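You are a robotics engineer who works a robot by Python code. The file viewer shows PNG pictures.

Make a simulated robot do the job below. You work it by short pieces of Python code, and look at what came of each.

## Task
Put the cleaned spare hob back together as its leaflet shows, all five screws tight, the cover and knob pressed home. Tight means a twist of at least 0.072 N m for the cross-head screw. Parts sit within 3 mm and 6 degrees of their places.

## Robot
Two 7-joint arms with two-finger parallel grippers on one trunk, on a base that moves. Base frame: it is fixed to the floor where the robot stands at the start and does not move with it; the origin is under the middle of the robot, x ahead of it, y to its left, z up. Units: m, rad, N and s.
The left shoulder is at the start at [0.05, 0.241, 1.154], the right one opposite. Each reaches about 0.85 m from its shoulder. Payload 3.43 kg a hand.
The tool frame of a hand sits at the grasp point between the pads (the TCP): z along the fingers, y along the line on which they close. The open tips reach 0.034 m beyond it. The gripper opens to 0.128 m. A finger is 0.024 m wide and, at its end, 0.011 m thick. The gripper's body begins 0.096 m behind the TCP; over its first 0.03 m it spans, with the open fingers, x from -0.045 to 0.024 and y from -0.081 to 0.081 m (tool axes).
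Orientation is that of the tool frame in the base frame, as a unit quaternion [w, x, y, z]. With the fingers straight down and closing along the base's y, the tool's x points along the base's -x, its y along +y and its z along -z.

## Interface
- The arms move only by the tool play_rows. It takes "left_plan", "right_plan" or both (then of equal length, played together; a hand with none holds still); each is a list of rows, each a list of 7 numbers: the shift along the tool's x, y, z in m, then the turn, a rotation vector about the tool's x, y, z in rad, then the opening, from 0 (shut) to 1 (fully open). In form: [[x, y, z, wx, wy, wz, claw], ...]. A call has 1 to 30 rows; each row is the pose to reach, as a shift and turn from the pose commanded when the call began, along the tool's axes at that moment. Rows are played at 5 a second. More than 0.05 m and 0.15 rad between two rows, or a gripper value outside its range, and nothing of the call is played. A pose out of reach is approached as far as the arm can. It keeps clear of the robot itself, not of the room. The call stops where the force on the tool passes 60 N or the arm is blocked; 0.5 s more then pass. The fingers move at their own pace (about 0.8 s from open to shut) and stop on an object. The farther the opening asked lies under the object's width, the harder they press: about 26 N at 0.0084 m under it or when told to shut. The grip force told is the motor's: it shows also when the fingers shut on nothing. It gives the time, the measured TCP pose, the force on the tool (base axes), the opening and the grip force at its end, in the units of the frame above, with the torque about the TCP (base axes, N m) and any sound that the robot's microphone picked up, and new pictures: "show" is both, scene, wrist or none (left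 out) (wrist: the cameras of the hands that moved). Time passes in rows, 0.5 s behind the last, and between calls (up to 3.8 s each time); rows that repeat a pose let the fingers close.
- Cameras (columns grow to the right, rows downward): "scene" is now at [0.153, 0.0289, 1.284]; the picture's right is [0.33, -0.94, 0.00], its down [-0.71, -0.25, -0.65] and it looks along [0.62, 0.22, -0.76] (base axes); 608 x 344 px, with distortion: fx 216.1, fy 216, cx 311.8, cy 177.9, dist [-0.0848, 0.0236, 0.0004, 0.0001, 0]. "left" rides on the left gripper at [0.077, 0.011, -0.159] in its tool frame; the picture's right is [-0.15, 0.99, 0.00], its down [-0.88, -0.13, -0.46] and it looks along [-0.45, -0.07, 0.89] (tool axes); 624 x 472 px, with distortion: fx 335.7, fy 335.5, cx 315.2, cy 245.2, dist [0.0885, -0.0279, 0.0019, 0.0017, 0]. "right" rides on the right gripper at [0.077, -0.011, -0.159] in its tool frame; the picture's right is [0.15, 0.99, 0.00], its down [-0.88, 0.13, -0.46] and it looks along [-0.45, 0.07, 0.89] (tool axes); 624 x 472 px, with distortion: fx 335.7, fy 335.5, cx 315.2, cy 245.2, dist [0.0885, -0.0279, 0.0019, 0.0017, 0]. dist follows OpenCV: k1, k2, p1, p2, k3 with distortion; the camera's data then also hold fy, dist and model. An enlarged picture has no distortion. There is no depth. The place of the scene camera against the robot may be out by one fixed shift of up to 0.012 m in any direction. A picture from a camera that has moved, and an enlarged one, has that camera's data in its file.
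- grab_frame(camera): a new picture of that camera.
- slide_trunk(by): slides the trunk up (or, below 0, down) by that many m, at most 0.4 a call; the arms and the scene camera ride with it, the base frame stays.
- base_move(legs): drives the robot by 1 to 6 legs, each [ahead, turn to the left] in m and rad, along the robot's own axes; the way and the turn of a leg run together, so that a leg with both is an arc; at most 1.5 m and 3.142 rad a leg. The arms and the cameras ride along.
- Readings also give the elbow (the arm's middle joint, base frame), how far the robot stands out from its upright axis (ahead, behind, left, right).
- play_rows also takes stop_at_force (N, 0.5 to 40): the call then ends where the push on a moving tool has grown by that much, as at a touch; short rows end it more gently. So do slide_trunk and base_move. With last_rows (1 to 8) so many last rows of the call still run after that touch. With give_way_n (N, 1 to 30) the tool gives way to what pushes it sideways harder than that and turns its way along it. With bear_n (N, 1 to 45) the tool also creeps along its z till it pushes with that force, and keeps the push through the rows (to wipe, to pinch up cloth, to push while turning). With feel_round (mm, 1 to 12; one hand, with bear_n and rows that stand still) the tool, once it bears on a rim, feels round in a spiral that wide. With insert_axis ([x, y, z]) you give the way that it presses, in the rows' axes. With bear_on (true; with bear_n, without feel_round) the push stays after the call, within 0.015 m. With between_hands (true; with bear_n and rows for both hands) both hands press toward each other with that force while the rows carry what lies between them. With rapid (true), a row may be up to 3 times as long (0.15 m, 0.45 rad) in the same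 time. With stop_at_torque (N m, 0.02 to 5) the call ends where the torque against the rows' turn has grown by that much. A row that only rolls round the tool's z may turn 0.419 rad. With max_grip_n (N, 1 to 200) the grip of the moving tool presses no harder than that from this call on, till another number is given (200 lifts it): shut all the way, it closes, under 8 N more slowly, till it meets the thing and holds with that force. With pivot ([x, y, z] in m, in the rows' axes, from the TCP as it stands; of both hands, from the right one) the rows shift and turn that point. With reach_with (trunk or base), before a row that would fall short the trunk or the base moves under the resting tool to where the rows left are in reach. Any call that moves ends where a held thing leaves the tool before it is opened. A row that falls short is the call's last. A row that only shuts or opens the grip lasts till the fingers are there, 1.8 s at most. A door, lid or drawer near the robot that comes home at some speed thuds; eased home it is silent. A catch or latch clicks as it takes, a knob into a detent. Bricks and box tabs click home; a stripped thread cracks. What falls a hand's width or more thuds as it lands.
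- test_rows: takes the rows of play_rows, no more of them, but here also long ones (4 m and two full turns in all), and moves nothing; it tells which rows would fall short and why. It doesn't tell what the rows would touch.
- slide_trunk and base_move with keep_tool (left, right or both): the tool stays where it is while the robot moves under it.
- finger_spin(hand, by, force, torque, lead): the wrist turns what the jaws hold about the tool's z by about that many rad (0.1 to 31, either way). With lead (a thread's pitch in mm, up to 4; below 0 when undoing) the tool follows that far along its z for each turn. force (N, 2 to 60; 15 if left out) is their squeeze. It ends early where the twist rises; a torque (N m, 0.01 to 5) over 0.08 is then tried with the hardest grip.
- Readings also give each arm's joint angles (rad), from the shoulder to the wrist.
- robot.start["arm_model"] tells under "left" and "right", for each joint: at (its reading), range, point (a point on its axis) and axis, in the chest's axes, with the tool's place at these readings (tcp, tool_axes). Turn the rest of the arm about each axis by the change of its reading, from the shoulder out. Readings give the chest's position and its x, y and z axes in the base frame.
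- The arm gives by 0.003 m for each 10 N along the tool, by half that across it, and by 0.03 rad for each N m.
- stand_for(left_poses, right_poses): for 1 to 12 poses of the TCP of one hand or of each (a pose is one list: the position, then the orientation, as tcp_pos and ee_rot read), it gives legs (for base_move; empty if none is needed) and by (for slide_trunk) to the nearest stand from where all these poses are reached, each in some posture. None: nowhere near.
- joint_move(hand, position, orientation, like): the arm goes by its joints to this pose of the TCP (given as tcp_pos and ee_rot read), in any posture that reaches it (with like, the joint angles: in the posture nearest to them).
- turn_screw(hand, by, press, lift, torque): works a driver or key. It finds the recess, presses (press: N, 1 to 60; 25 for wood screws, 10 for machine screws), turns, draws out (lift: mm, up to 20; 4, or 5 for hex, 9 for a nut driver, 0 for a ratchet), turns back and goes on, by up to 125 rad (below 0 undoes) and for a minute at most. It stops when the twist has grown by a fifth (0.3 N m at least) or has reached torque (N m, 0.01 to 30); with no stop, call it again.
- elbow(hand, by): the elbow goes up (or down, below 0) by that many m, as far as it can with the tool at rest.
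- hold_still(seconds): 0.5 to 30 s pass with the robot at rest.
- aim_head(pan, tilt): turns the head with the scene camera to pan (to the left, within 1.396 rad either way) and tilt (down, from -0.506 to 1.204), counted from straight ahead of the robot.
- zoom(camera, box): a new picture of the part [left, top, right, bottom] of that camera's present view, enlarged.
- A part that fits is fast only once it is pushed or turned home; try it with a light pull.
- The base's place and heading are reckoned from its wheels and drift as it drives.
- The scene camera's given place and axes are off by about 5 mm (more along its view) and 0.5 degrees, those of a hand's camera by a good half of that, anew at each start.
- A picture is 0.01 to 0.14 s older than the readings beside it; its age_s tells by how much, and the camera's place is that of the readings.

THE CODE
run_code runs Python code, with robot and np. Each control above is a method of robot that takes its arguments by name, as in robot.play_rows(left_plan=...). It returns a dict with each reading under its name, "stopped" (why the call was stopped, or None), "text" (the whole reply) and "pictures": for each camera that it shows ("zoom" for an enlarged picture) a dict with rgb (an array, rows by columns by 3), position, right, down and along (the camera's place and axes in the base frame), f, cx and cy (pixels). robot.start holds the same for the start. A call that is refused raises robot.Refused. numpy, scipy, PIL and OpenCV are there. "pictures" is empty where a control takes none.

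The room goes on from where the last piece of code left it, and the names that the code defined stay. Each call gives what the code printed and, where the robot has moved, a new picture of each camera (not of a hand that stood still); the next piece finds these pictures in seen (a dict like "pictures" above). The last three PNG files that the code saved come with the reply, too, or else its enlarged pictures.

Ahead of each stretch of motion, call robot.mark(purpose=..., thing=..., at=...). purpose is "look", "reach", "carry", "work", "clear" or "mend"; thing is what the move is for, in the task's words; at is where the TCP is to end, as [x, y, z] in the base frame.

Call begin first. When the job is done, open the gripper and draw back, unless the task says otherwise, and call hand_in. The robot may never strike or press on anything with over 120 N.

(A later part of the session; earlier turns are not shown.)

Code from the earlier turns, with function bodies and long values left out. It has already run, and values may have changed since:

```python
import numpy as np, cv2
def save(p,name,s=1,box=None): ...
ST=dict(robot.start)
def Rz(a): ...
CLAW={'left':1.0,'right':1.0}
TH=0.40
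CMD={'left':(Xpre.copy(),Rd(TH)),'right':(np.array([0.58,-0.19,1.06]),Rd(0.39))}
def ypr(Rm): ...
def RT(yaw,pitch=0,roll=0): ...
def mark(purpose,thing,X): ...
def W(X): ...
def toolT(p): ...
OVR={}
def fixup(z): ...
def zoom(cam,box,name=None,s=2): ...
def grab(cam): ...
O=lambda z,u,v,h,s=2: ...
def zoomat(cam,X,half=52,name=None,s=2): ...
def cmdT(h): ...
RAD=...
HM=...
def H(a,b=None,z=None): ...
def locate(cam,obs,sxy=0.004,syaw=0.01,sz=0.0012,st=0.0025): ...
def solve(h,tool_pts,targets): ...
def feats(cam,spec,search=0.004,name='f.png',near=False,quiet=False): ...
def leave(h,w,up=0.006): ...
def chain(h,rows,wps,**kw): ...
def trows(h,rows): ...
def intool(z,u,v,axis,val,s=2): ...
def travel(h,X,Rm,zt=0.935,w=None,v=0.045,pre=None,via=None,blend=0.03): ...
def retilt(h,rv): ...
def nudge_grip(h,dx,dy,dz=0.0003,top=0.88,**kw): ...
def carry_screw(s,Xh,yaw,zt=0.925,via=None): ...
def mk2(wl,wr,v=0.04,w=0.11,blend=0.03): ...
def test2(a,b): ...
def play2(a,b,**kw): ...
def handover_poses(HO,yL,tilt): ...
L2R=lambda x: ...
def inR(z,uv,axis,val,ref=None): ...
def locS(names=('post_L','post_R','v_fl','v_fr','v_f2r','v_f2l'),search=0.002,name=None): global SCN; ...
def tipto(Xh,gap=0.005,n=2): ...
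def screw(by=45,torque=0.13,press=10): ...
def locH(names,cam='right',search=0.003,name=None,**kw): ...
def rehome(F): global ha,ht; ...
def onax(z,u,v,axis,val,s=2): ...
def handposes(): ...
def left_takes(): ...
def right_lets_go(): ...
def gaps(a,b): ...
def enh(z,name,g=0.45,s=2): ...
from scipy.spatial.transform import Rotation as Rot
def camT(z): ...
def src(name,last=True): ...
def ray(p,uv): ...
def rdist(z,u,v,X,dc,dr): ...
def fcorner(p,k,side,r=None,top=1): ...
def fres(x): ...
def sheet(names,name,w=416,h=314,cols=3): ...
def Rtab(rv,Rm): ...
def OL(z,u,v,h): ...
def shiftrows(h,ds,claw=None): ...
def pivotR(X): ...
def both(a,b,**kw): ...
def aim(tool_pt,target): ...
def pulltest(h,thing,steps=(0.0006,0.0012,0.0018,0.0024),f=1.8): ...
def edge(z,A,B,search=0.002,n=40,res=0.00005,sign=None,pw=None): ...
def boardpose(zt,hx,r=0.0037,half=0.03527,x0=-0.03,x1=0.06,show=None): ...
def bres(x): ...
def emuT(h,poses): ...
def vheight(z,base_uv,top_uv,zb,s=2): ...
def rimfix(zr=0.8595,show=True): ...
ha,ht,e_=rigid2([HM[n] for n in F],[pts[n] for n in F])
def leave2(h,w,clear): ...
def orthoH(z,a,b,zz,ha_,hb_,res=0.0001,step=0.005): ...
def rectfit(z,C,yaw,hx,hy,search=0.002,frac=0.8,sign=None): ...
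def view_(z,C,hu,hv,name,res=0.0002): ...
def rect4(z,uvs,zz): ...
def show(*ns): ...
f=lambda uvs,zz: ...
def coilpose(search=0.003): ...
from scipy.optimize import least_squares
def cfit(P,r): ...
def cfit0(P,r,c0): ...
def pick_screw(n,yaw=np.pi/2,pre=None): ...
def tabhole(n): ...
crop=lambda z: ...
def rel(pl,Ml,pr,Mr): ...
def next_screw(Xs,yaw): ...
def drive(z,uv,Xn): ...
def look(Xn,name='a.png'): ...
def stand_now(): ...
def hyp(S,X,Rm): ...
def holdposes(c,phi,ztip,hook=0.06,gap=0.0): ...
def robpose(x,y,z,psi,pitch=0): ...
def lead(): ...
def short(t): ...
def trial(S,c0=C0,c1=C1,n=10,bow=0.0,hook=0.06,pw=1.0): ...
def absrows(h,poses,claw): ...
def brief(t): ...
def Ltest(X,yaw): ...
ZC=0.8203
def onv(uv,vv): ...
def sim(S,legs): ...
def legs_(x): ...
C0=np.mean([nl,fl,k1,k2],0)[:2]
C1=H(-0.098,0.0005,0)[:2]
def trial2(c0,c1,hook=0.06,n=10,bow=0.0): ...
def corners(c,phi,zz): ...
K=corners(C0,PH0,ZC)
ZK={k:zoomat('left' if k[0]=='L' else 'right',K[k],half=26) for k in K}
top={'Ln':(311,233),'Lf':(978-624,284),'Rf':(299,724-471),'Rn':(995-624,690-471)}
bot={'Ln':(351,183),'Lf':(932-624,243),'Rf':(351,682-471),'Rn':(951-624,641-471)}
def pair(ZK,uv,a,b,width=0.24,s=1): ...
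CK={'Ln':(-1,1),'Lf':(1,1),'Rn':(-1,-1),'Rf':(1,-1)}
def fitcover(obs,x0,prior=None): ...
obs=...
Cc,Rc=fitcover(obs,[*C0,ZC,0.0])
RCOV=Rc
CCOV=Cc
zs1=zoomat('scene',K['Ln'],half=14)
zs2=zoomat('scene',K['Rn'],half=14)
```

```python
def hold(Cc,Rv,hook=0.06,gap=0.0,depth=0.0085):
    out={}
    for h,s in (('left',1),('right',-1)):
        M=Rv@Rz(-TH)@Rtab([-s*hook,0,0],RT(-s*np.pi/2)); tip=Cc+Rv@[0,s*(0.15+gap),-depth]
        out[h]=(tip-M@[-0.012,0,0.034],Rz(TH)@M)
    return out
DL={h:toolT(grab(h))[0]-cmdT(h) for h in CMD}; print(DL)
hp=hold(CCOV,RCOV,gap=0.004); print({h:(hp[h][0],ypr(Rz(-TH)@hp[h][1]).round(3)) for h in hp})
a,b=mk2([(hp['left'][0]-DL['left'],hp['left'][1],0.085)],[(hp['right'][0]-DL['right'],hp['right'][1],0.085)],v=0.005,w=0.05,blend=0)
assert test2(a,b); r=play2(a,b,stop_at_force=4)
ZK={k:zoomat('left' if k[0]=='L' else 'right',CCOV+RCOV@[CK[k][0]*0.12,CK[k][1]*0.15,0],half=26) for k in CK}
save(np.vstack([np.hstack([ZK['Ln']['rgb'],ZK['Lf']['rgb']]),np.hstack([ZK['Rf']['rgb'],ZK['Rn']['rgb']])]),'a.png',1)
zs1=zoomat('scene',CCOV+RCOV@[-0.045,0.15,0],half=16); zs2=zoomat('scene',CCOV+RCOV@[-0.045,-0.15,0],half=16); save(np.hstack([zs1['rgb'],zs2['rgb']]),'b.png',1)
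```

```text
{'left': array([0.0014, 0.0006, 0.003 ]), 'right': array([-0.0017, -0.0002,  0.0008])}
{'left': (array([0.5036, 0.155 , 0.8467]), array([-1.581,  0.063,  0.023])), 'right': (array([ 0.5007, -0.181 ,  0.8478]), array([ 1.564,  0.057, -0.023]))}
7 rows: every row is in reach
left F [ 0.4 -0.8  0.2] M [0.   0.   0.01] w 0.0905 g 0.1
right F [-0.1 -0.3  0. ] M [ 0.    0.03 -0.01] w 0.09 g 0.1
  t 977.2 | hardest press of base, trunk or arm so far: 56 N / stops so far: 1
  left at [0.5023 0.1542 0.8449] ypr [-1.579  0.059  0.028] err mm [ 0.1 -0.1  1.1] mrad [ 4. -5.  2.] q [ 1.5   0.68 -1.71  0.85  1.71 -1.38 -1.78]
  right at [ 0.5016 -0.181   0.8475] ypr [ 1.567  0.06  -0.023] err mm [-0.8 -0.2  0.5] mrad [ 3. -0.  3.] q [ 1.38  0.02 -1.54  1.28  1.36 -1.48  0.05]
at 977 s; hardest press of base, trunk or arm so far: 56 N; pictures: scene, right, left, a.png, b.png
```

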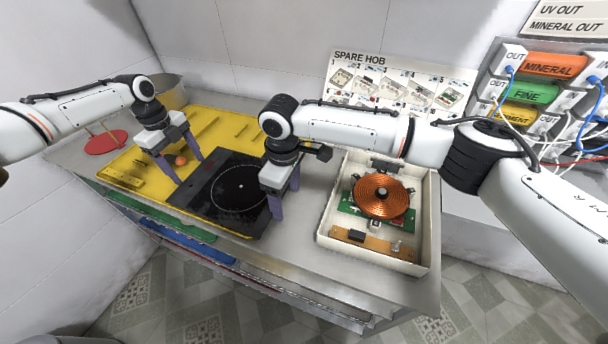

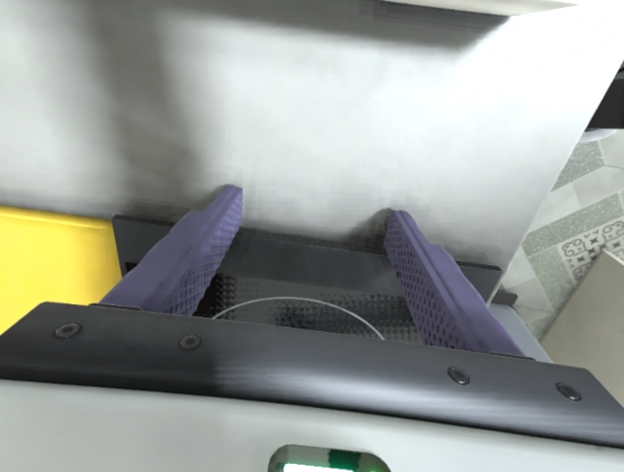

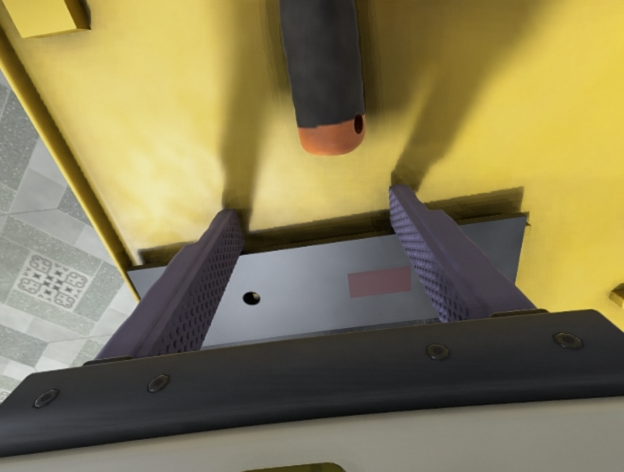

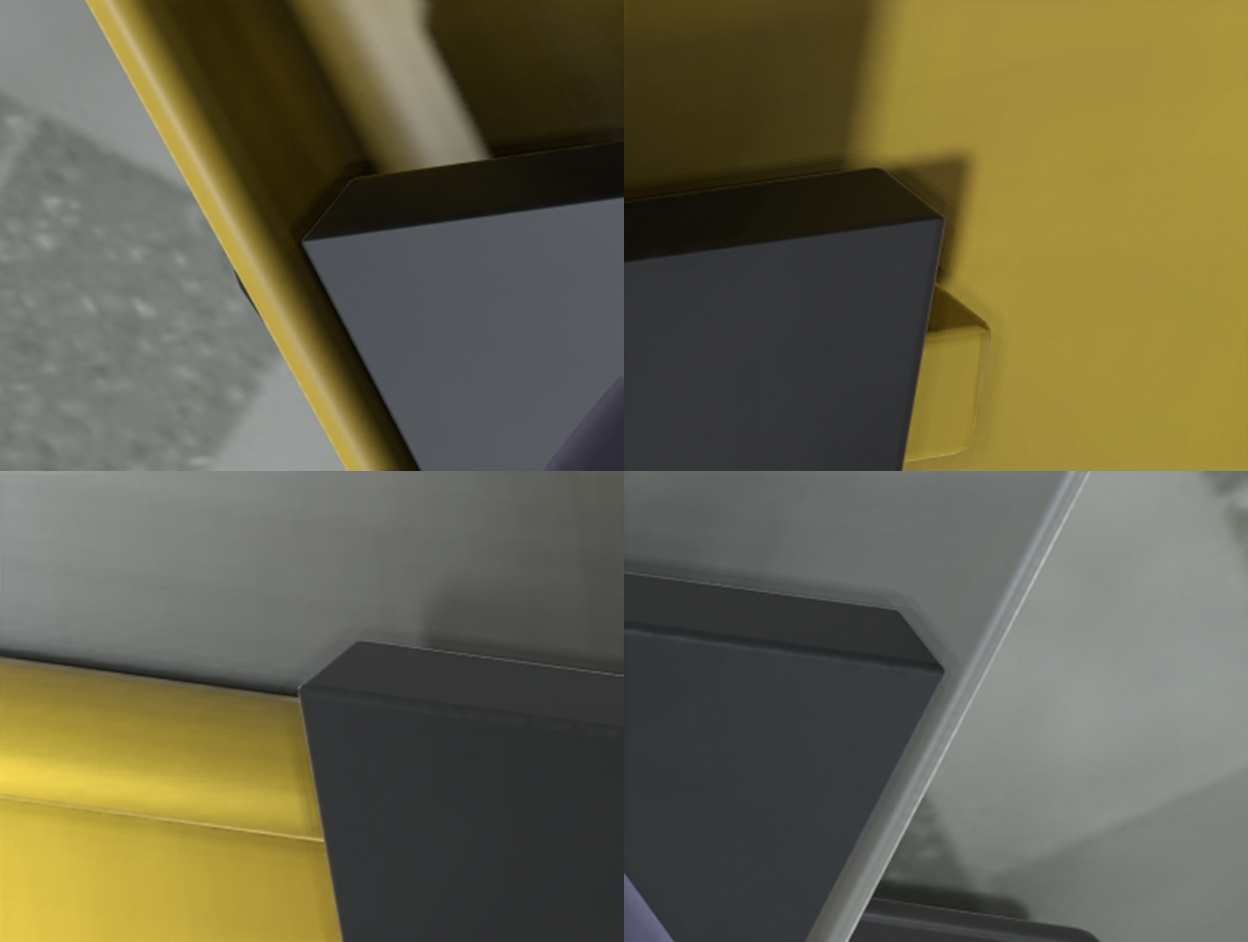

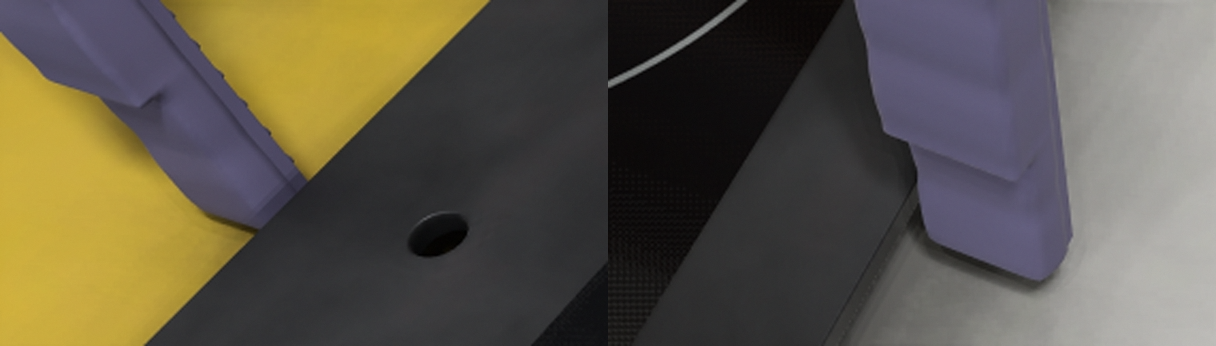

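```python
def edge_in_tool(ZK,uv,a,b,s=1):
    g=lambda k,t:intool(ZK[k],*uv[k],2,t,s=s)
    t=least_squares(lambda t:(np.linalg.norm(g(a,t[0])-g(b,t[0]))-0.24)*1000,[0.03]).x[0]; return (np.array([g(a,t),g(b,t)])*1000).round(2).tolist()
top={'Ln':(302,241),'Lf':(945-624,216),'Rf':(299,687-471),'Rn':(946-624,670-471)}; bot={'Ln':(352,177),'Lf':(881-624,167),'Rf':(359,641-471),'Rn':(898-624,610-471)}
for a_,b_ in (('Ln','Lf'),('Rn','Rf')): print(a_,'top',edge_in_tool(ZK,top,a_,b_),'bottom',edge_in_tool(ZK,bot,a_,b_))
obs=[(ZK[k],top[k],(CK[k][0]*0.12,CK[k][1]*0.15,0)) for k in CK]+[(ZK[k],bot[k],(CK[k][0]*0.12,CK[k][1]*0.15,-0.006)) for k in CK]
CCOV,RCOV=fitcover(obs,[*C0,ZC,0.0])
# does a pivot given from the right hand also rule the left hand's rows?
wl,wr=CLAW['left'],CLAW['right']
for pv in (None,[0,0,-1.5]):
    try: print(pv,short(robot.test_rows(left_plan=[[0,0,0,0.3,0,0,wl]],right_plan=[[0,0,0,0,0,0,wr]],**({} if pv is None else {'pivot':pv}))['text']))
    except Exception as e: print(pv,'refused',e)
```

```text
Ln top [[-16.26, -119.95, 24.87], [-14.77, 120.04, 24.87]] bottom [[-15.84, -119.95, 30.67], [-14.59, 120.05, 30.67]]
Rn top [[-15.63, 121.02, 25.55], [-15.62, -118.98, 25.55]] bottom [[-15.3, 121.01, 31.22], [-15.47, -118.99, 31.22]]
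  cover [ 0.5029 -0.0135  0.8221] tilt/turn mrad [ -1.3 -21.7  -5.3] res [0.55 1.12 1.16 0.55 0.59 1.03 1.13 0.45]
None left hand: row 1 (row 1: the arm is stretched; short by 0.0 m and 0.105 rad)
[0, 0, -1.5] refused -1.5 is not a number from -1.2 to 1.2
at 977 s; hardest press of base, trunk or arm so far: 56 N; pictures: scene
```

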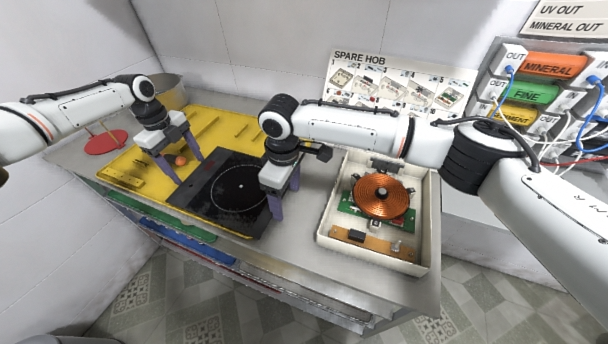

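```python
for pv in (None,[0,0,0.001],pivotR(CCOV)):
  for rz in (0.6,-0.6):
    print(None if pv is None else np.round(pv,3),rz,short(robot.test_rows(left_plan=[[0,0,0,0,0,rz,wl]],right_plan=[[0,0,0,0,0,0,wr]],**({} if pv is None else {'pivot':pv}))['text']))
```

```text
None 0.6 every row is in reach
None -0.6 every row is in reach
[0.    0.    0.001] 0.6 left hand: row 1 (row 1: the arm is stretched; short by 0.148 m and 0.454 rad)
[0.    0.    0.001] -0.6 every row is in reach
[-0.166  0.001  0.034] 0.6 left hand: row 1 (row 1: joint 4 at its end; short by 0.044 m and 0.262 rad)
[-0.166  0.001  0.034] -0.6 every row is in reach
at 977 s; hardest press of base, trunk or arm so far: 56 N; pictures: scene
```

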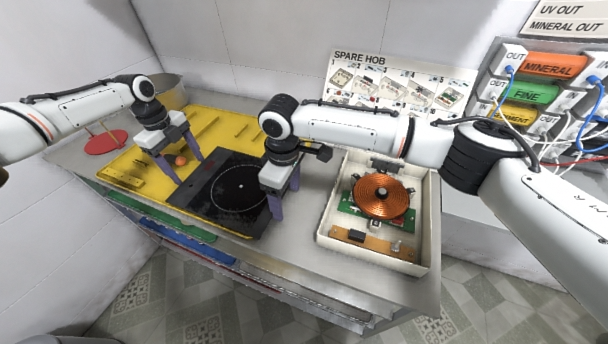

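```python
def rigidrows(steps):
    "steps: (shift, rotation vector) of the pivot, table axes"
    out={}
    for h in CMD:
        M=(Rz(-TH)@CMD[h][1]).T; out[h]=[[float(x) for x in list(M@np.array(d,float))+list(M@np.array(w,float))+[CLAW[h]]] for d,w in steps]
    return out['left'],out['right']
def carry(steps,X,n=16,**kw):
    a,b=rigidrows(steps); pv=pivotR(X); t=robot.test_rows(left_plan=a,right_plan=b,pivot=pv)['text']; print(len(a),'rows:',t); assert t.startswith('every row')
    return both(a,b,bear_n=n,between_hands=True,pivot=pv,**kw)
tl=-Rot.from_matrix(RCOV).as_rotvec()*[1,1,0]
steps=[([0,0,0],[0,0,0])]*4+[([0,0,dz],tl*k) for dz,k in ((0.002,0),(0.006,0),(0.013,0.2),(0.023,0.5),(0.034,0.85),(0.040,1))]
mark('carry','cover',W(holdposes(C1,np.pi/2+ha,0.858)['right'][0]))
r=carry(steps,CCOV+[0,0,-0.003])
def look4(Cc,Rv,name='a.png',half=26):
    ZK={k:zoomat('left' if k[0]=='L' else 'right',Cc+Rv@[CK[k][0]*0.12,CK[k][1]*0.15,-0.003],half=half) for k in CK}
    save(np.vstack([np.hstack([ZK['Ln']['rgb'],ZK['Lf']['rgb']]),np.hstack([ZK['Rf']['rgb'],ZK['Rn']['rgb']])]),name,1); return ZK
ZK=look4(CCOV+[0,0,0.04],Rz(-0.005))
```

```text
10 rows: every row is in reach
left F [ 1.6 18.  -3.5] M [ 0.52 -0.06 -0.02] w 0.0845 g 0.2
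right F [ -1.1 -16.9  -2.4] M [-0.59  0.02  0.32] w 0.0852 g 0.9
  t 979.6 | hardest press of base, trunk or arm so far: 56 N / stops so far: 1
  left at [0.5009 0.1517 0.8837] ypr [-1.574  0.031  0.004] err mm [0. 0. 0.] mrad [31. -3.  6.] q [ 1.57  0.68 -1.69  0.9   1.68 -1.47 -1.73]
  right at [ 0.5036 -0.1736  0.884 ] ypr [1.569 0.024 0.003] err mm [0. 0. 0.] mrad [-34.   5.   7.] q [ 1.44 -0.02 -1.48  1.2   1.42 -1.58  0.02]
at 980 s; hardest press of base, trunk or arm so far: 56 N; pictures: scene, right, left, a.png
```

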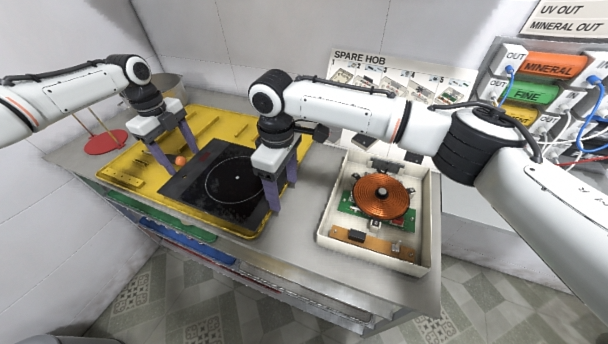

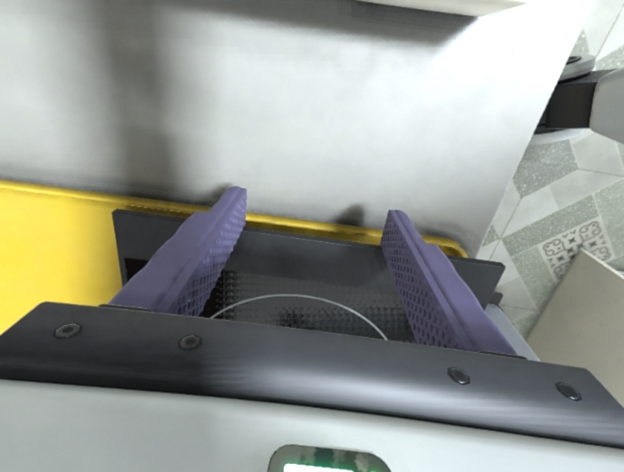

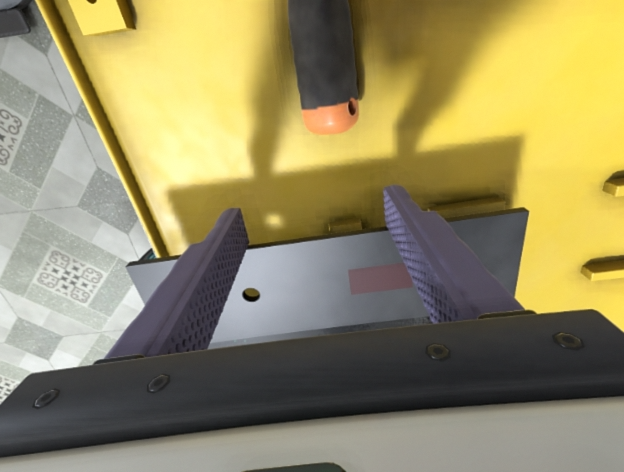

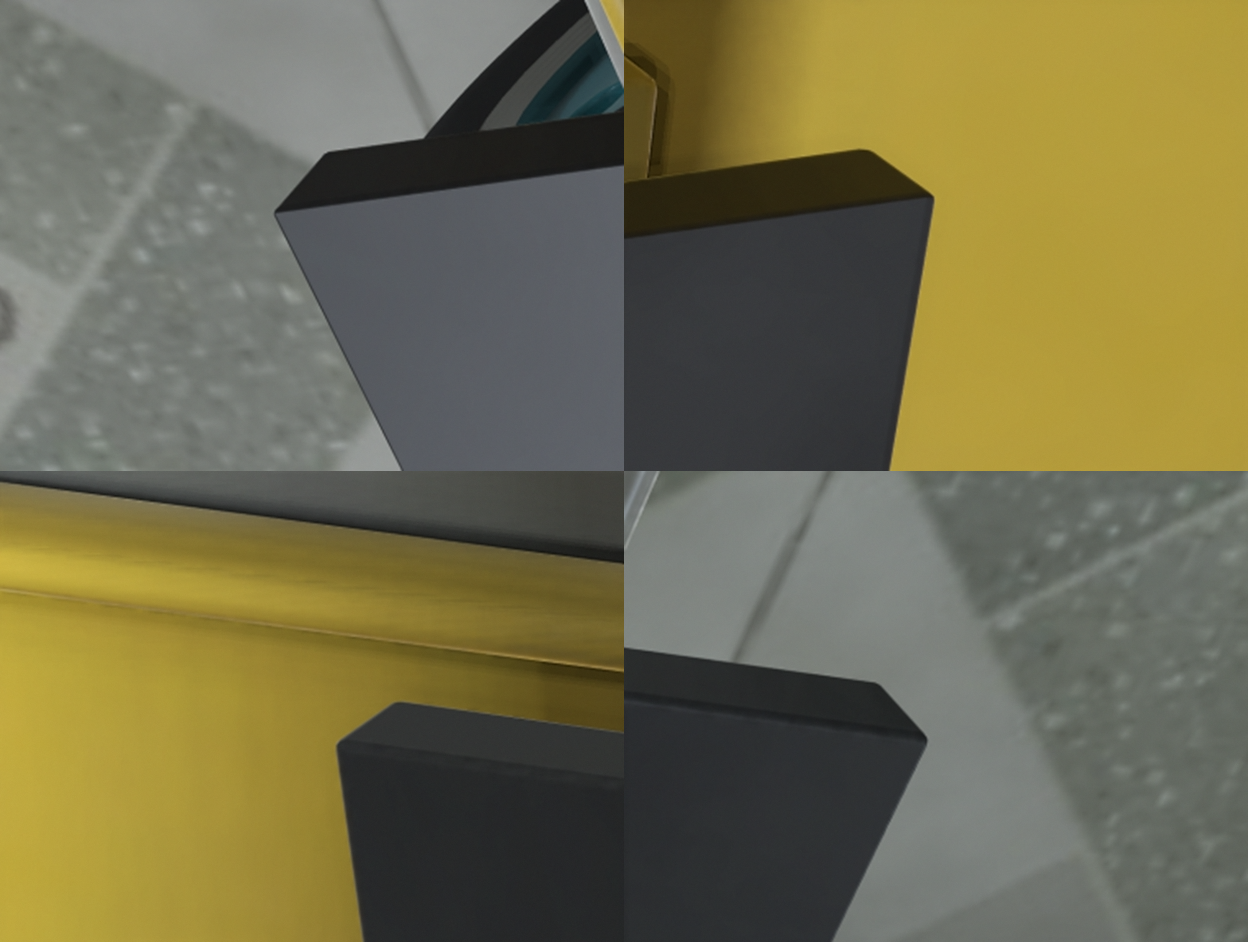

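```python
top={'Ln':(273,212),'Lf':(935-624,196),'Rf':(336,744-471),'Rn':(929-624,741-471)}; bot={'Ln':(326,153),'Lf':(868-624,148),'Rf':(396,701-471),'Rn':(877-624,682-471)}
def coverstate(ZK,top,bot,x0):
    for a_,b_ in (('Ln','Lf'),('Rn','Rf')): print(a_,'top',edge_in_tool(ZK,top,a_,b_),'bottom',edge_in_tool(ZK,bot,a_,b_))
    obs=[(ZK[k],top[k],(CK[k][0]*0.12,CK[k][1]*0.15,0)) for k in CK]+[(ZK[k],bot[k],(CK[k][0]*0.12,CK[k][1]*0.15,-0.006)) for k in CK]
    return fitcover(obs,x0)
CCOV,RCOV=coverstate(ZK,top,bot,[*C0,0.86,0.0])
```

```text
Ln top [[-12.62, -119.31, 24.61], [-11.7, 120.69, 24.61]] bottom [[-12.49, -119.34, 30.49], [-11.54, 120.65, 30.49]]
Rn top [[-12.48, 121.67, 25.71], [-11.79, -118.33, 25.71]] bottom [[-12.24, 121.58, 31.49], [-11.77, -118.42, 31.49]]
  cover [ 0.5024 -0.0113  0.8592] tilt/turn mrad [ 3.5  3.7 -4.4] res [0.06 0.05 0.03 0.12 0.09 0.05 0.03 0.12]
at 980 s; hardest press of base, trunk or arm so far: 56 N; pictures: none, as the robot has not moved
```

```python
CS=CCOV.copy(); YS=-0.0044; ZU=0.896
def path(t): return np.r_[CS[:2]+(C1-CS[:2])*t,CS[2]+(ZU-CS[2])*min(1,np.sin(min(1,t/0.16)*np.pi/2))],YS+(np.pi/2+ha-YS)*t
def pathsteps(t0,t1,n):
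    w=np.ones(n); w[:2]=[0.35,0.75]; w[-2:]=[0.75,0.35]; ts=t0+(t1-t0)*np.cumsum(w)/w.sum(); P0,y0=path(t0)
    return [(path(t)[0]-P0,[0,0,path(t)[1]-y0]) for t in ts]
r=carry(pathsteps(0,0.4,13),CS+[0,0,-0.003])
Pm,ym=path(0.4)
ZK=look4(Pm,Rz(ym),half=34)
```

```text
13 rows: every row is in reach
left F [0.8 0.4 0. ] M [-0.04 -0.01  0.  ] w 0.0845 g 0.0
right F [ 0.3  0.2 -0.2] M [-0.03  0.01  0.01] w 0.0853 g 0.1
  t 982.8 | hardest press of base, trunk or arm so far: 56 N / stops so far: 1
  left at [ 0.4594 -0.0693  0.9207] ypr [-0.94   0.063  0.003] err mm [0. 0. 0.] mrad [ 0. -2.  0.] q [ 1.63  0.73 -1.63  1.72  1.62 -1.48 -0.32]
  right at [ 0.612  -0.2663  0.9228] ypr [ 2.2    0.061 -0.004] err mm [0. 0. 0.] mrad [ 4. -0. -2.] q [ 1.48  0.25 -1.4   1.18  1.48 -1.64 -0.92]
at 983 s; hardest press of base, trunk or arm so far: 56 N; pictures: scene, right, left, a.png
```

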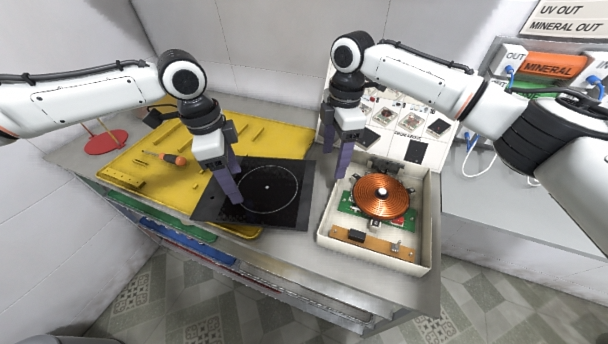

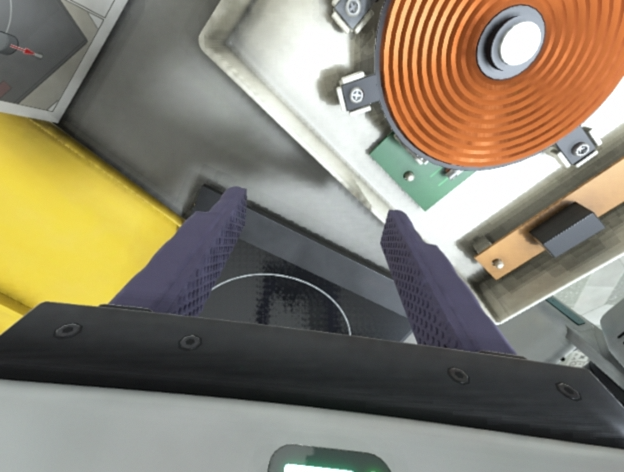

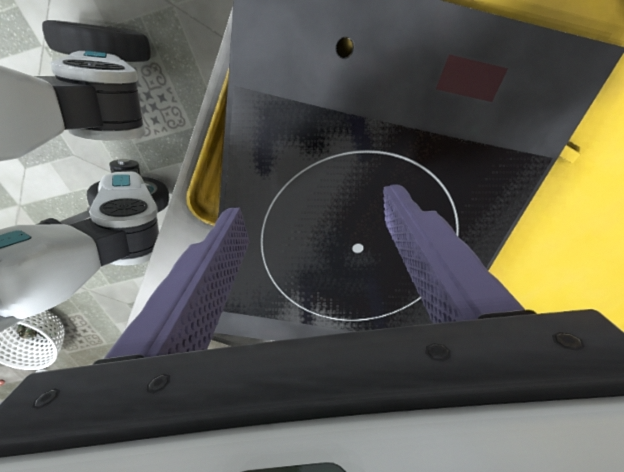

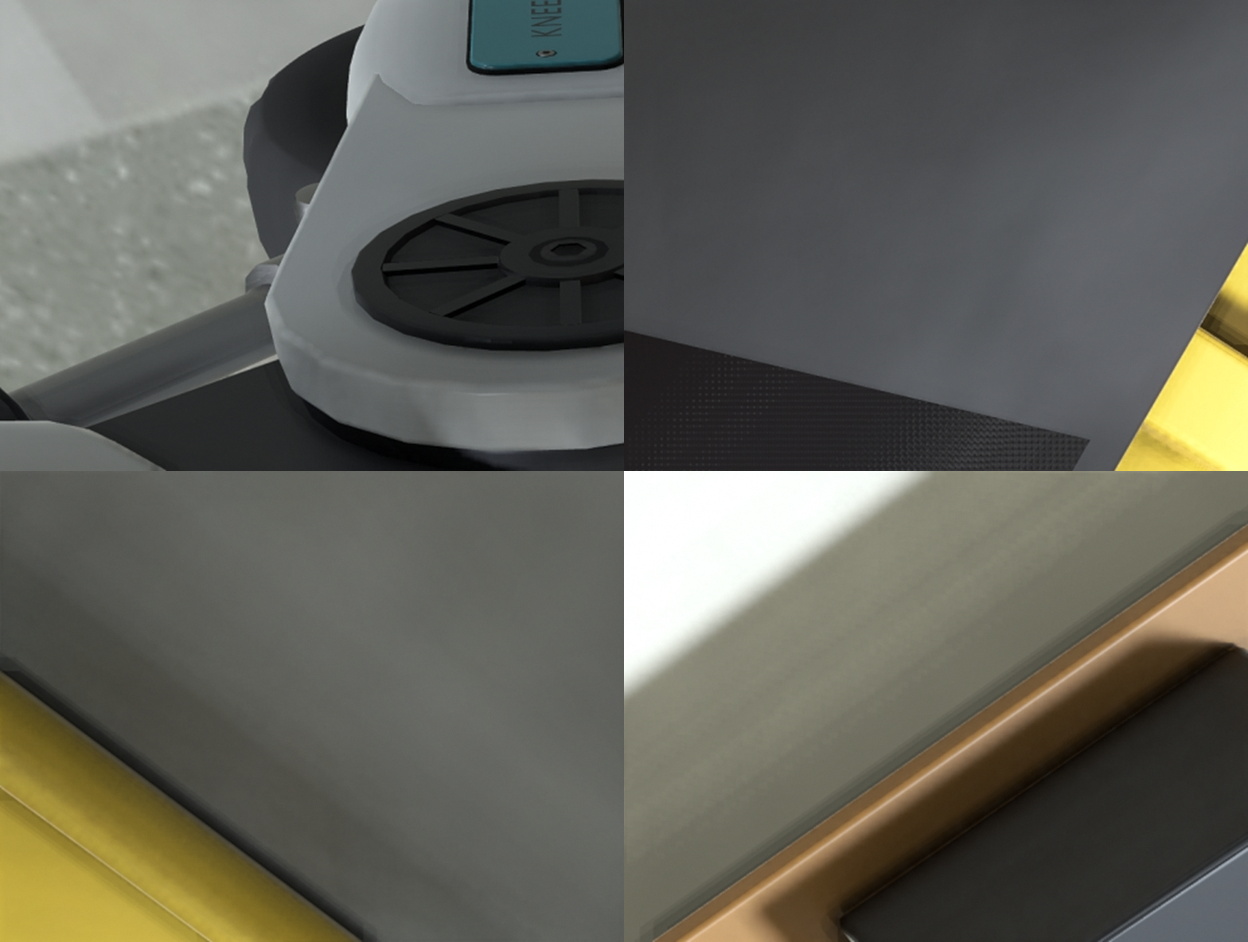

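```python
zS=zoom('scene',[150,120,460,290],'a.png',2)
zl=grab('left'); zr=grab('right'); save(np.hstack([zl['rgb'],zr['rgb']]),'b.png',1)
print([O(zl,*uv,0.822,s=1) for uv in [(345,47),(358,248),(622,48)]], O(zr,203,185,0.82,s=1))
print(r['text'])
```

```text
[array([0.4386, 0.0147, 0.822 ]), array([ 0.5244, -0.1092,  0.822 ]), array([0.5929, 0.0905, 0.822 ])] [ 0.6721 -0.1957  0.82  ]
t: 982.8
left_tcp_pos: [0.4579, 0.1205, 0.9198]
left_ee_rot: [0.031, 0.258, 0.966, -0.007]
left_ft_force: [0.6, 0.7, 0.0]
left_moment: [-0.03, -0.02, 0.0]
left_gripper_width: 0.0845
left_grasp_force: 0.0
left_joint angles: [1.627, 0.73, -1.632, 1.724, 1.625, -1.48, -0.316]
left_elbow: [0.1489, 0.169, 1.1648]
right_tcp_pos: [0.6776, 0.0022, 0.9223]
right_ee_rot: [-0.01, 0.965, -0.259, -0.029]
right_ft_force: [0.2, 0.3, -0.2]
right_moment: [-0.03, 0.0, 0.01]
right_gripper_width: 0.0853
right_grasp_force: 0.1
right_joint angles: [1.485, 0.25, -1.398, 1.175, 1.482, -1.639, -0.916]
right_elbow: [0.7105, -0.3083, 1.1277]
left joints allow a turn about the tool's z of: [2.618, -3.316]
right joints allow a turn about the tool's z of: [3.84, -2.094]
trunk travel left (down, up): [-0.326, 0.076]
robot x, y, heading: [0.2469, -0.3468, 0.788]
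stands out: [0.621, 0.28, 0.496, 0.366]
chest position: [0.246, -0.3443, 1.1528]
chest axes: [[0.7067, 0.7075, 0.0001], [-0.7075, 0.7067, -0.0002], [-0.0002, 0.0001, 1.0]]
head pan, tilt: [0.0, 0.85]
hardest press of base, trunk or arm so far: 56 N
stops so far: 1
at 983 s; hardest press of base, trunk or arm so far: 56 N; pictures: a.png, b.png
```

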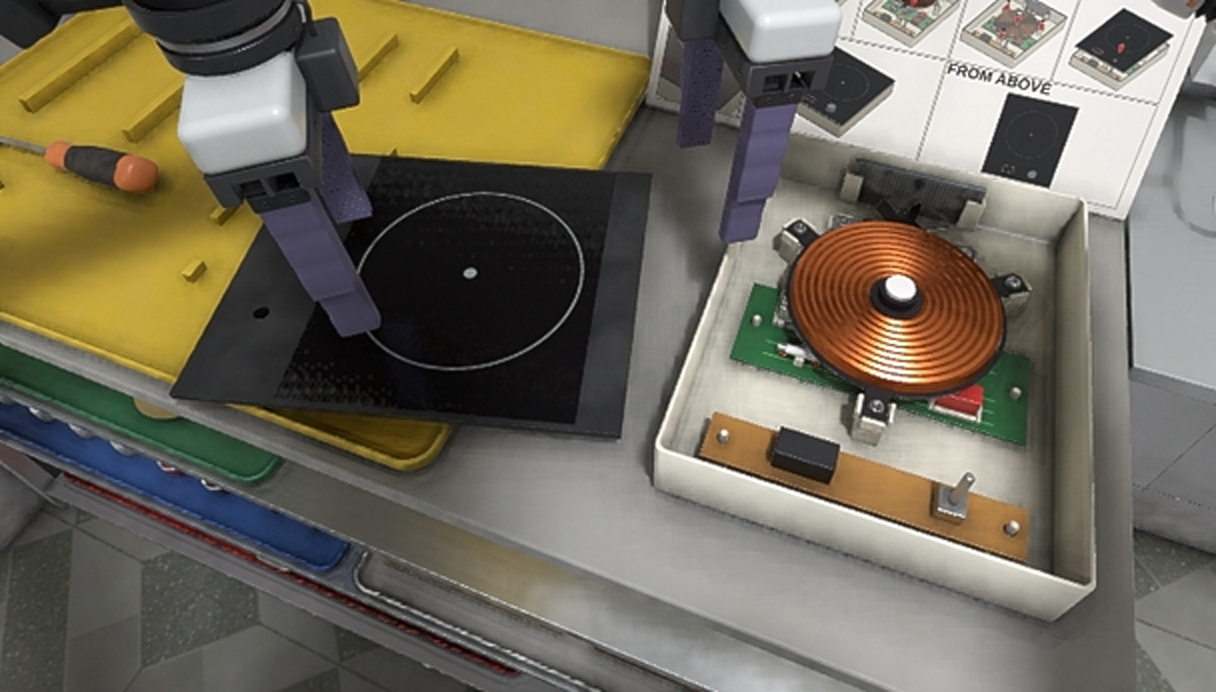

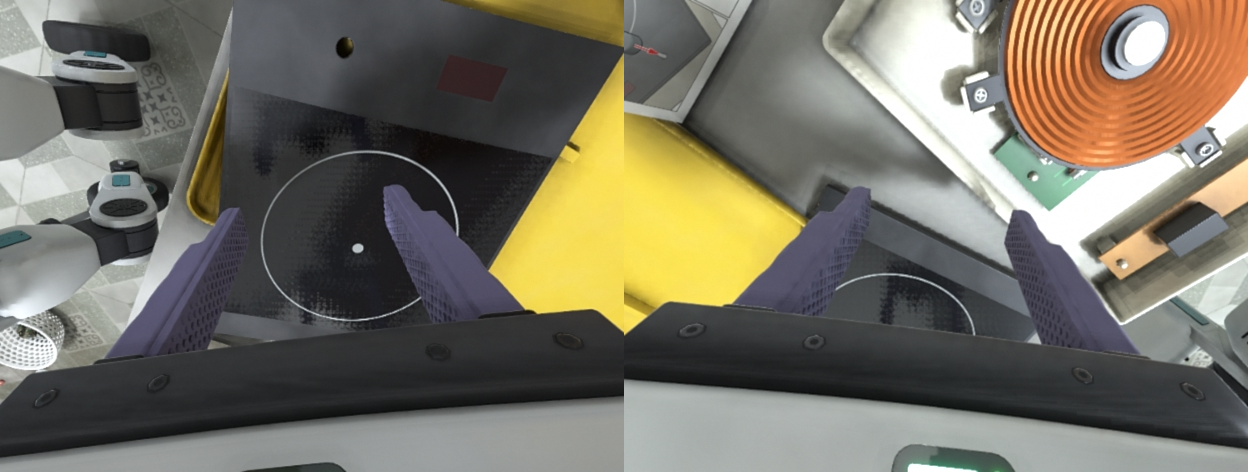

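```python
Cg=np.array([0.518,-0.085,0.823]); Rg=Rz(0.29)
HOLE=np.array([-0.0505,0.15-0.0339,0]); DOT=np.array([-0.0012,0.15-0.1745,0])
zh=zoomat('left',Cg+Rg@HOLE,half=26); zd=zoomat('left',Cg+Rg@DOT,half=26); zf=zoomat('left',Cg+Rg@[0.12,0.15,0],half=26); zg=zoomat('right',Cg+Rg@[0.12,-0.15,0],half=26)
save(np.vstack([np.hstack([zh['rgb'],zd['rgb']]),np.hstack([zf['rgb'],zg['rgb']])]),'a.png',1)
zs=[zoomat('scene',Cg+Rg@[sx*0.12,sy*0.15,0],half=16) for sx,sy in ((-1,1),(-1,-1),(1,-1),(0,-1))]
save(np.vstack([np.hstack([zs[0]['rgb'],zs[1]['rgb']]),np.hstack([zs[2]['rgb'],zs[3]['rgb']])]),'b.png',1)
```

```text
at 983 s; hardest press of base, trunk or arm so far: 56 N; pictures: a.png, b.png
```

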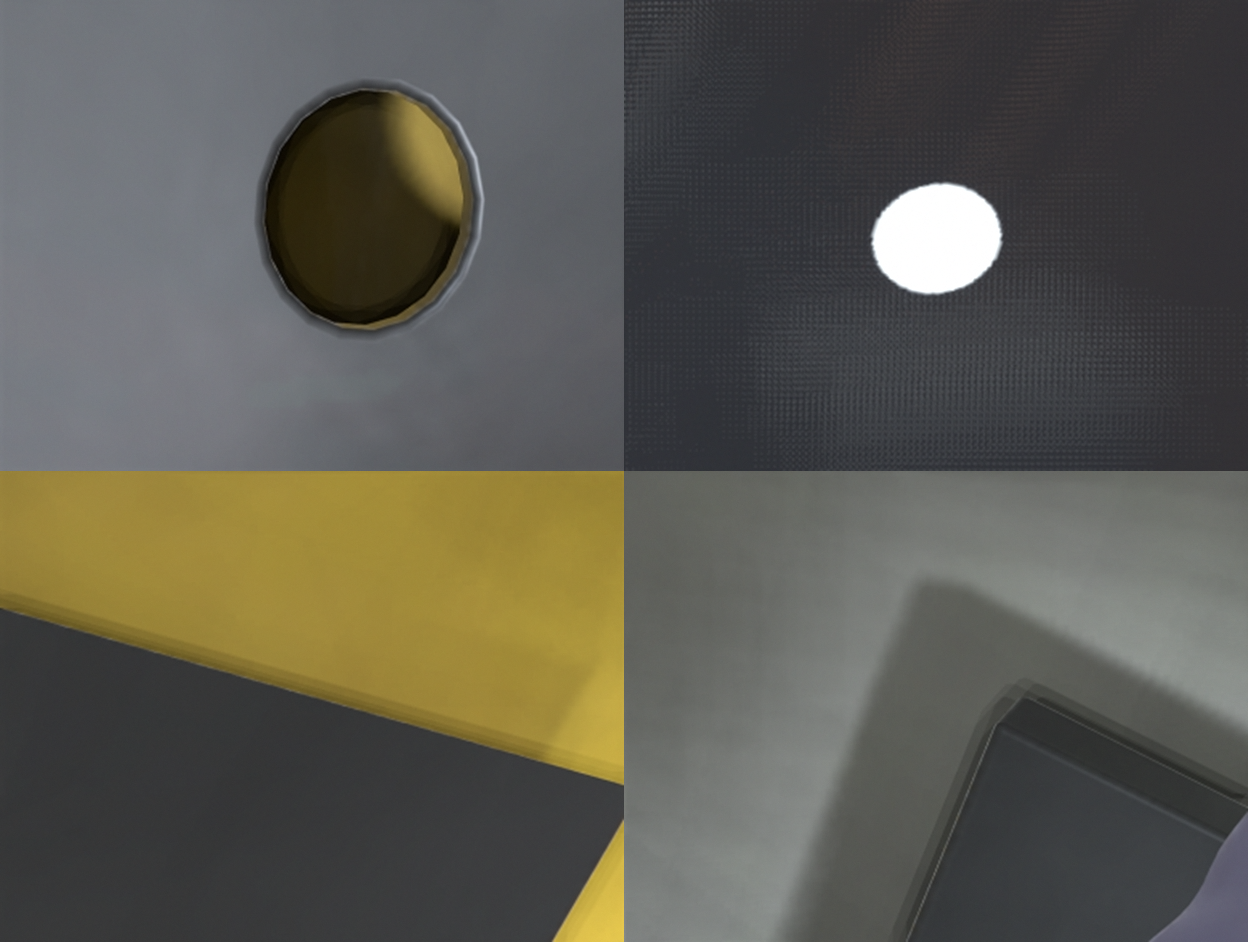

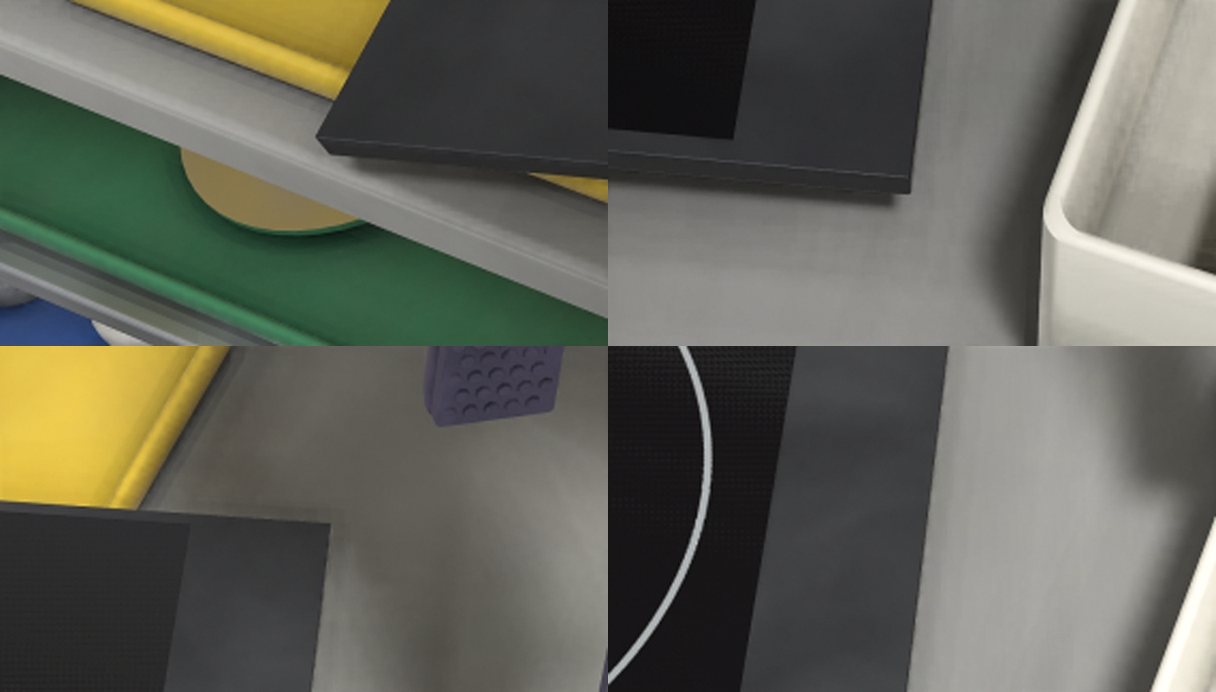

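```python
HM.update({'sR':np.array([-0.034,-0.0761,0.8455]),'sL':np.array([-0.034,0.0761,0.8455]),'sF':np.array([-0.166,0,0.8455]),'cap':np.array([-0.078,0,0.8588]),'shaft':np.array([-0.2143,-0.0497,0.877])})
RAD.update({'sR':0.00285,'sL':0.00285,'sF':0.00285,'cap':0.0098,'shaft':0.0016})
OVR.clear()
Fr=feats('right',{n:(H(n),RAD[n]) for n in('sL','sF','cap','pinM_L')},search=0.004,name='f.png')
zq=[zoomat('scene',H(n),half=12) for n in('sL','sR','sF','shaft')]
save(np.vstack([np.hstack([zq[0]['rgb'],zq[1]['rgb']]),np.hstack([zq[2]['rgb'],zq[3]['rgb']])]),'a.png',1)
```

```text
sL         [ 0.6371 -0.3273  0.8455] d=[-0.49  0.95] r=2.87 q=14.4
  sF         [ 0.5068 -0.4063  0.8455] d=[-0.62  1.13] r=2.85 q=14.9
  cap        [ 0.5948 -0.4043  0.8588] d=[-0.58  1.07] r=9.79 q=11.9
  pinM_L     [ 0.561  -0.3177  0.825 ] d=[-0.3   0.48] r=2.28 q=7.8
at 983 s; hardest press of base, trunk or arm so far: 56 N; pictures: f.png, a.png
```

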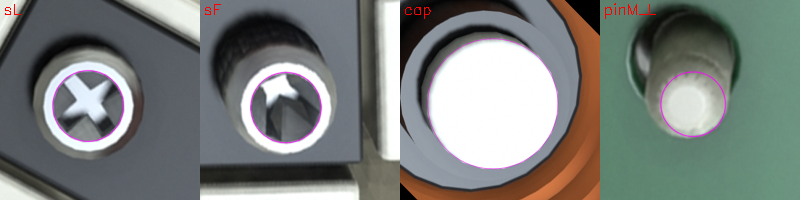

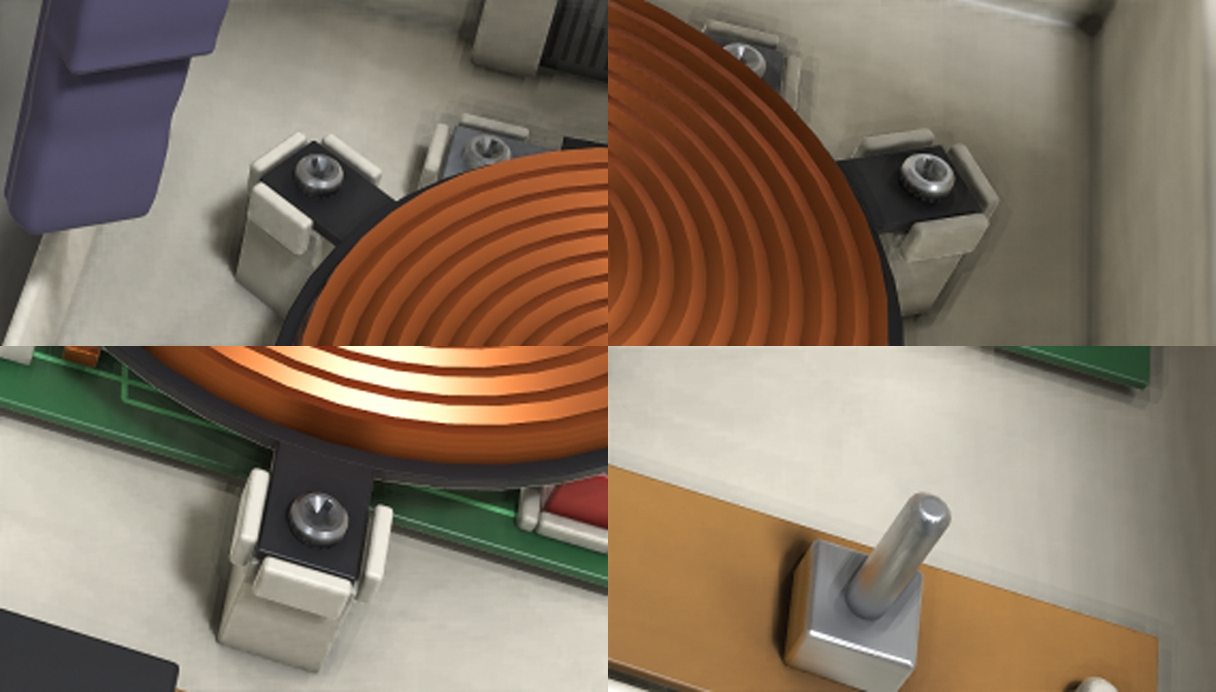

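```python
locate('scene',[(zq[0],(319,168),H('sL')),(zq[1],(321,170),H('sR')),(zq[2],(321,164),H('sF')),(zq[3],(323,162),H('shaft'))],sxy=0.006,sz=0.005,st=0.008,syaw=0.01)
zs=[fixup(x) for x in zs]
obs=[(zh,(370,208),HOLE),(zd,(936-624,238),DOT),(zf,(640,789-471),(0.12,0.15,0)),(zg,(998-624,722-471),(0.12,-0.15,0)),(zg,(1025-624,696-471),(0.12,-0.15,-0.006)),
     (zs[0],(316,135),(-0.12,0.15,0)),(zs[1],(911-608,177),(-0.12,-0.15,0)),(zs[2],(331,523-346),(0.12,-0.15,0))]
CCOV,RCOV=fitcover(obs,[*Cg,0.29])
for sy,nm in ((1,'left edge'),(-1,'right edge')):
    print(nm,[(x,(CCOV+RCOV@[x,sy*0.15,-0.006]).round(4).tolist()) for x in (-0.12,-0.048,0.048,0.12)])
print('bars',O(zS,192,265,0.815),O(zS,218,210,0.815),O(fixup(zS),192,265,0.815),O(fixup(zS),218,210,0.815))
```

```text
located: shift [-3.58  1.22 -2.36  0.4  -4.05  3.32] res [ 0.4 -0.  -0.3 -0.6  0.2  0.3 -0.2  0.2]
  cover [ 0.5176 -0.0848  0.8242] tilt/turn mrad [ -4.4  -3.4 -24.9] res [0.28 0.61 0.16 0.51 0.88 0.41 0.89 0.62]
left edge [(-0.12, [0.3625, 0.0285, 0.8172]), (-0.048, [0.4319, 0.0474, 0.8174]), (0.048, [0.5246, 0.0726, 0.8176]), (0.12, [0.5941, 0.0914, 0.8177])]
right edge [(-0.12, [0.4411, -0.261, 0.8188]), (-0.048, [0.5105, -0.2421, 0.8189]), (0.048, [0.6032, -0.217, 0.8191]), (0.12, [0.6727, -0.1981, 0.8193])]
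bars [0.4647 0.0984 0.815 ] [0.5189 0.119  0.815 ] [0.4609 0.0995 0.815 ] [0.515  0.1204 0.815 ]
at 983 s; hardest press of base, trunk or arm so far: 56 N; pictures: none, as the robot has not moved
```

```python
def hold(Cc,Rv,hook=(0.17,0.17),gap=0.0,depth=0.0095):
    "the fingers' inner faces pass the cover's lower edge at gap; the tips lie depth under its top"
    out={}
    for (h,s),k in zip((('left',1),('right',-1)),hook):
        M=Rv@Rz(-TH)@Rtab([-s*k,0,0],RT(-s*np.pi/2)); tip=Cc+Rv@[0,s*(0.15+gap-(depth-0.006)*np.tan(k)),-depth]
        out[h]=(tip-M@[-0.012,0,0.034],Rz(TH)@M)
    return out
Y0=0.265; Y1=np.pi/2+ha
def trial3(hook,d=(0,0),S=None):
    d=np.r_[d,0]; seq=[hold(CCOV+[0,0,0.06]+d,Rz(Y0),hook),hold(CCOV+d,Rz(Y0),hook,-0.006)]
    for t in np.linspace(0,1,11): seq.append(hold(np.r_[CCOV[:2]+(C1-CCOV[:2])*t,0.896]+d,Rz(Y0+(Y1-Y0)*t),hook,-0.006))
    seq+=[hold(np.r_[C1,0.866]+d,Rz(Y1),hook,-0.006),hold(np.r_[C1,0.866]+d,Rz(Y1),hook,0.004),hold(np.r_[C1,0.89]+d,Rz(Y1),hook,0.004)]
    P={h:[s[h] if S is None else hyp(S,*s[h]) for s in seq] for h in CMD}
    return brief(short(robot.test_rows(left_plan=absrows('left',P['left'],0.66),right_plan=absrows('right',P['right'],0.66))['text']))
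for hk in ((0.17,0.17),(0.17,0.14),(0.19,0.12),(0.17,0.10)):
    print(hk,[(d,trial3(hk,d)) for d in ((0,0),(0.005,0),(0.01,0),(0.02,0),(-0.02,0),(0,-0.02),(0,-0.04))])
N=stand_now()
for dS in ((0,0,0.06),(0,0,0.12),(0.015,0.006,0),(0.015,0.007,0.06)):
    print(dS,[(d,trial3((0.17,0.17),d,N+dS)) for d in ((0,0),(0.01,0),(0.02,0),(-0.02,0),(0,-0.02),(0,-0.04))])
```

```text
(0.17, 0.17) [((0, 0), 'R15s'), ((0.005, 0), 'R15s'), ((0.01, 0), 'R13s'), ((0.02, 0), 'R12s'), ((-0.02, 0), 'ok'), ((0, -0.02), 'ok'), ((0, -0.04), 'ok')]
(0.17, 0.14) [((0, 0), 'ok'), ((0.005, 0), 'ok'), ((0.01, 0), 'R15s'), ((0.02, 0), 'R13s'), ((-0.02, 0), 'ok'), ((0, -0.02), 'ok'), ((0, -0.04), 'ok')]
(0.19, 0.12) [((0, 0), 'ok'), ((0.005, 0), 'ok'), ((0.01, 0), 'ok'), ((0.02, 0), 'R15s'), ((-0.02, 0), 'ok'), ((0, -0.02), 'ok'), ((0, -0.04), 'ok')]
(0.17, 0.1) [((0, 0), 'ok'), ((0.005, 0), 'ok'), ((0.01, 0), 'ok'), ((0.02, 0), 'R15s'), ((-0.02, 0), 'ok'), ((0, -0.02), 'ok'), ((0, -0.04), 'ok')]
(0, 0, 0.06) [((0, 0), 'ok'), ((0.01, 0), 'ok'), ((0.02, 0), 'R15s'), ((-0.02, 0), 'ok'), ((0, -0.02), 'ok'), ((0, -0.04), 'ok')]
(0, 0, 0.12) [((0, 0), 'ok'), ((0.01, 0), 'ok'), ((0.02, 0), 'ok'), ((-0.02, 0), 'ok'), ((0, -0.02), 'ok'), ((0, -0.04), 'L13b')]
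(0.015, 0.006, 0) [((0, 0), 'ok'), ((0.01, 0), 'ok'), ((0.02, 0), 'R15s'), ((-0.02, 0), 'ok'), ((0, -0.02), 'ok'), ((0, -0.04), 'ok')]
(0.015, 0.007, 0.06) [((0, 0), 'ok'), ((0.01, 0), 'ok'), ((0.02, 0), 'ok'), ((-0.02, 0), 'ok'), ((0, -0.02), 'ok'), ((0, -0.04), 'L13b')]
at 983 s; hardest press of base, trunk or arm so far: 56 N; pictures: scene
```

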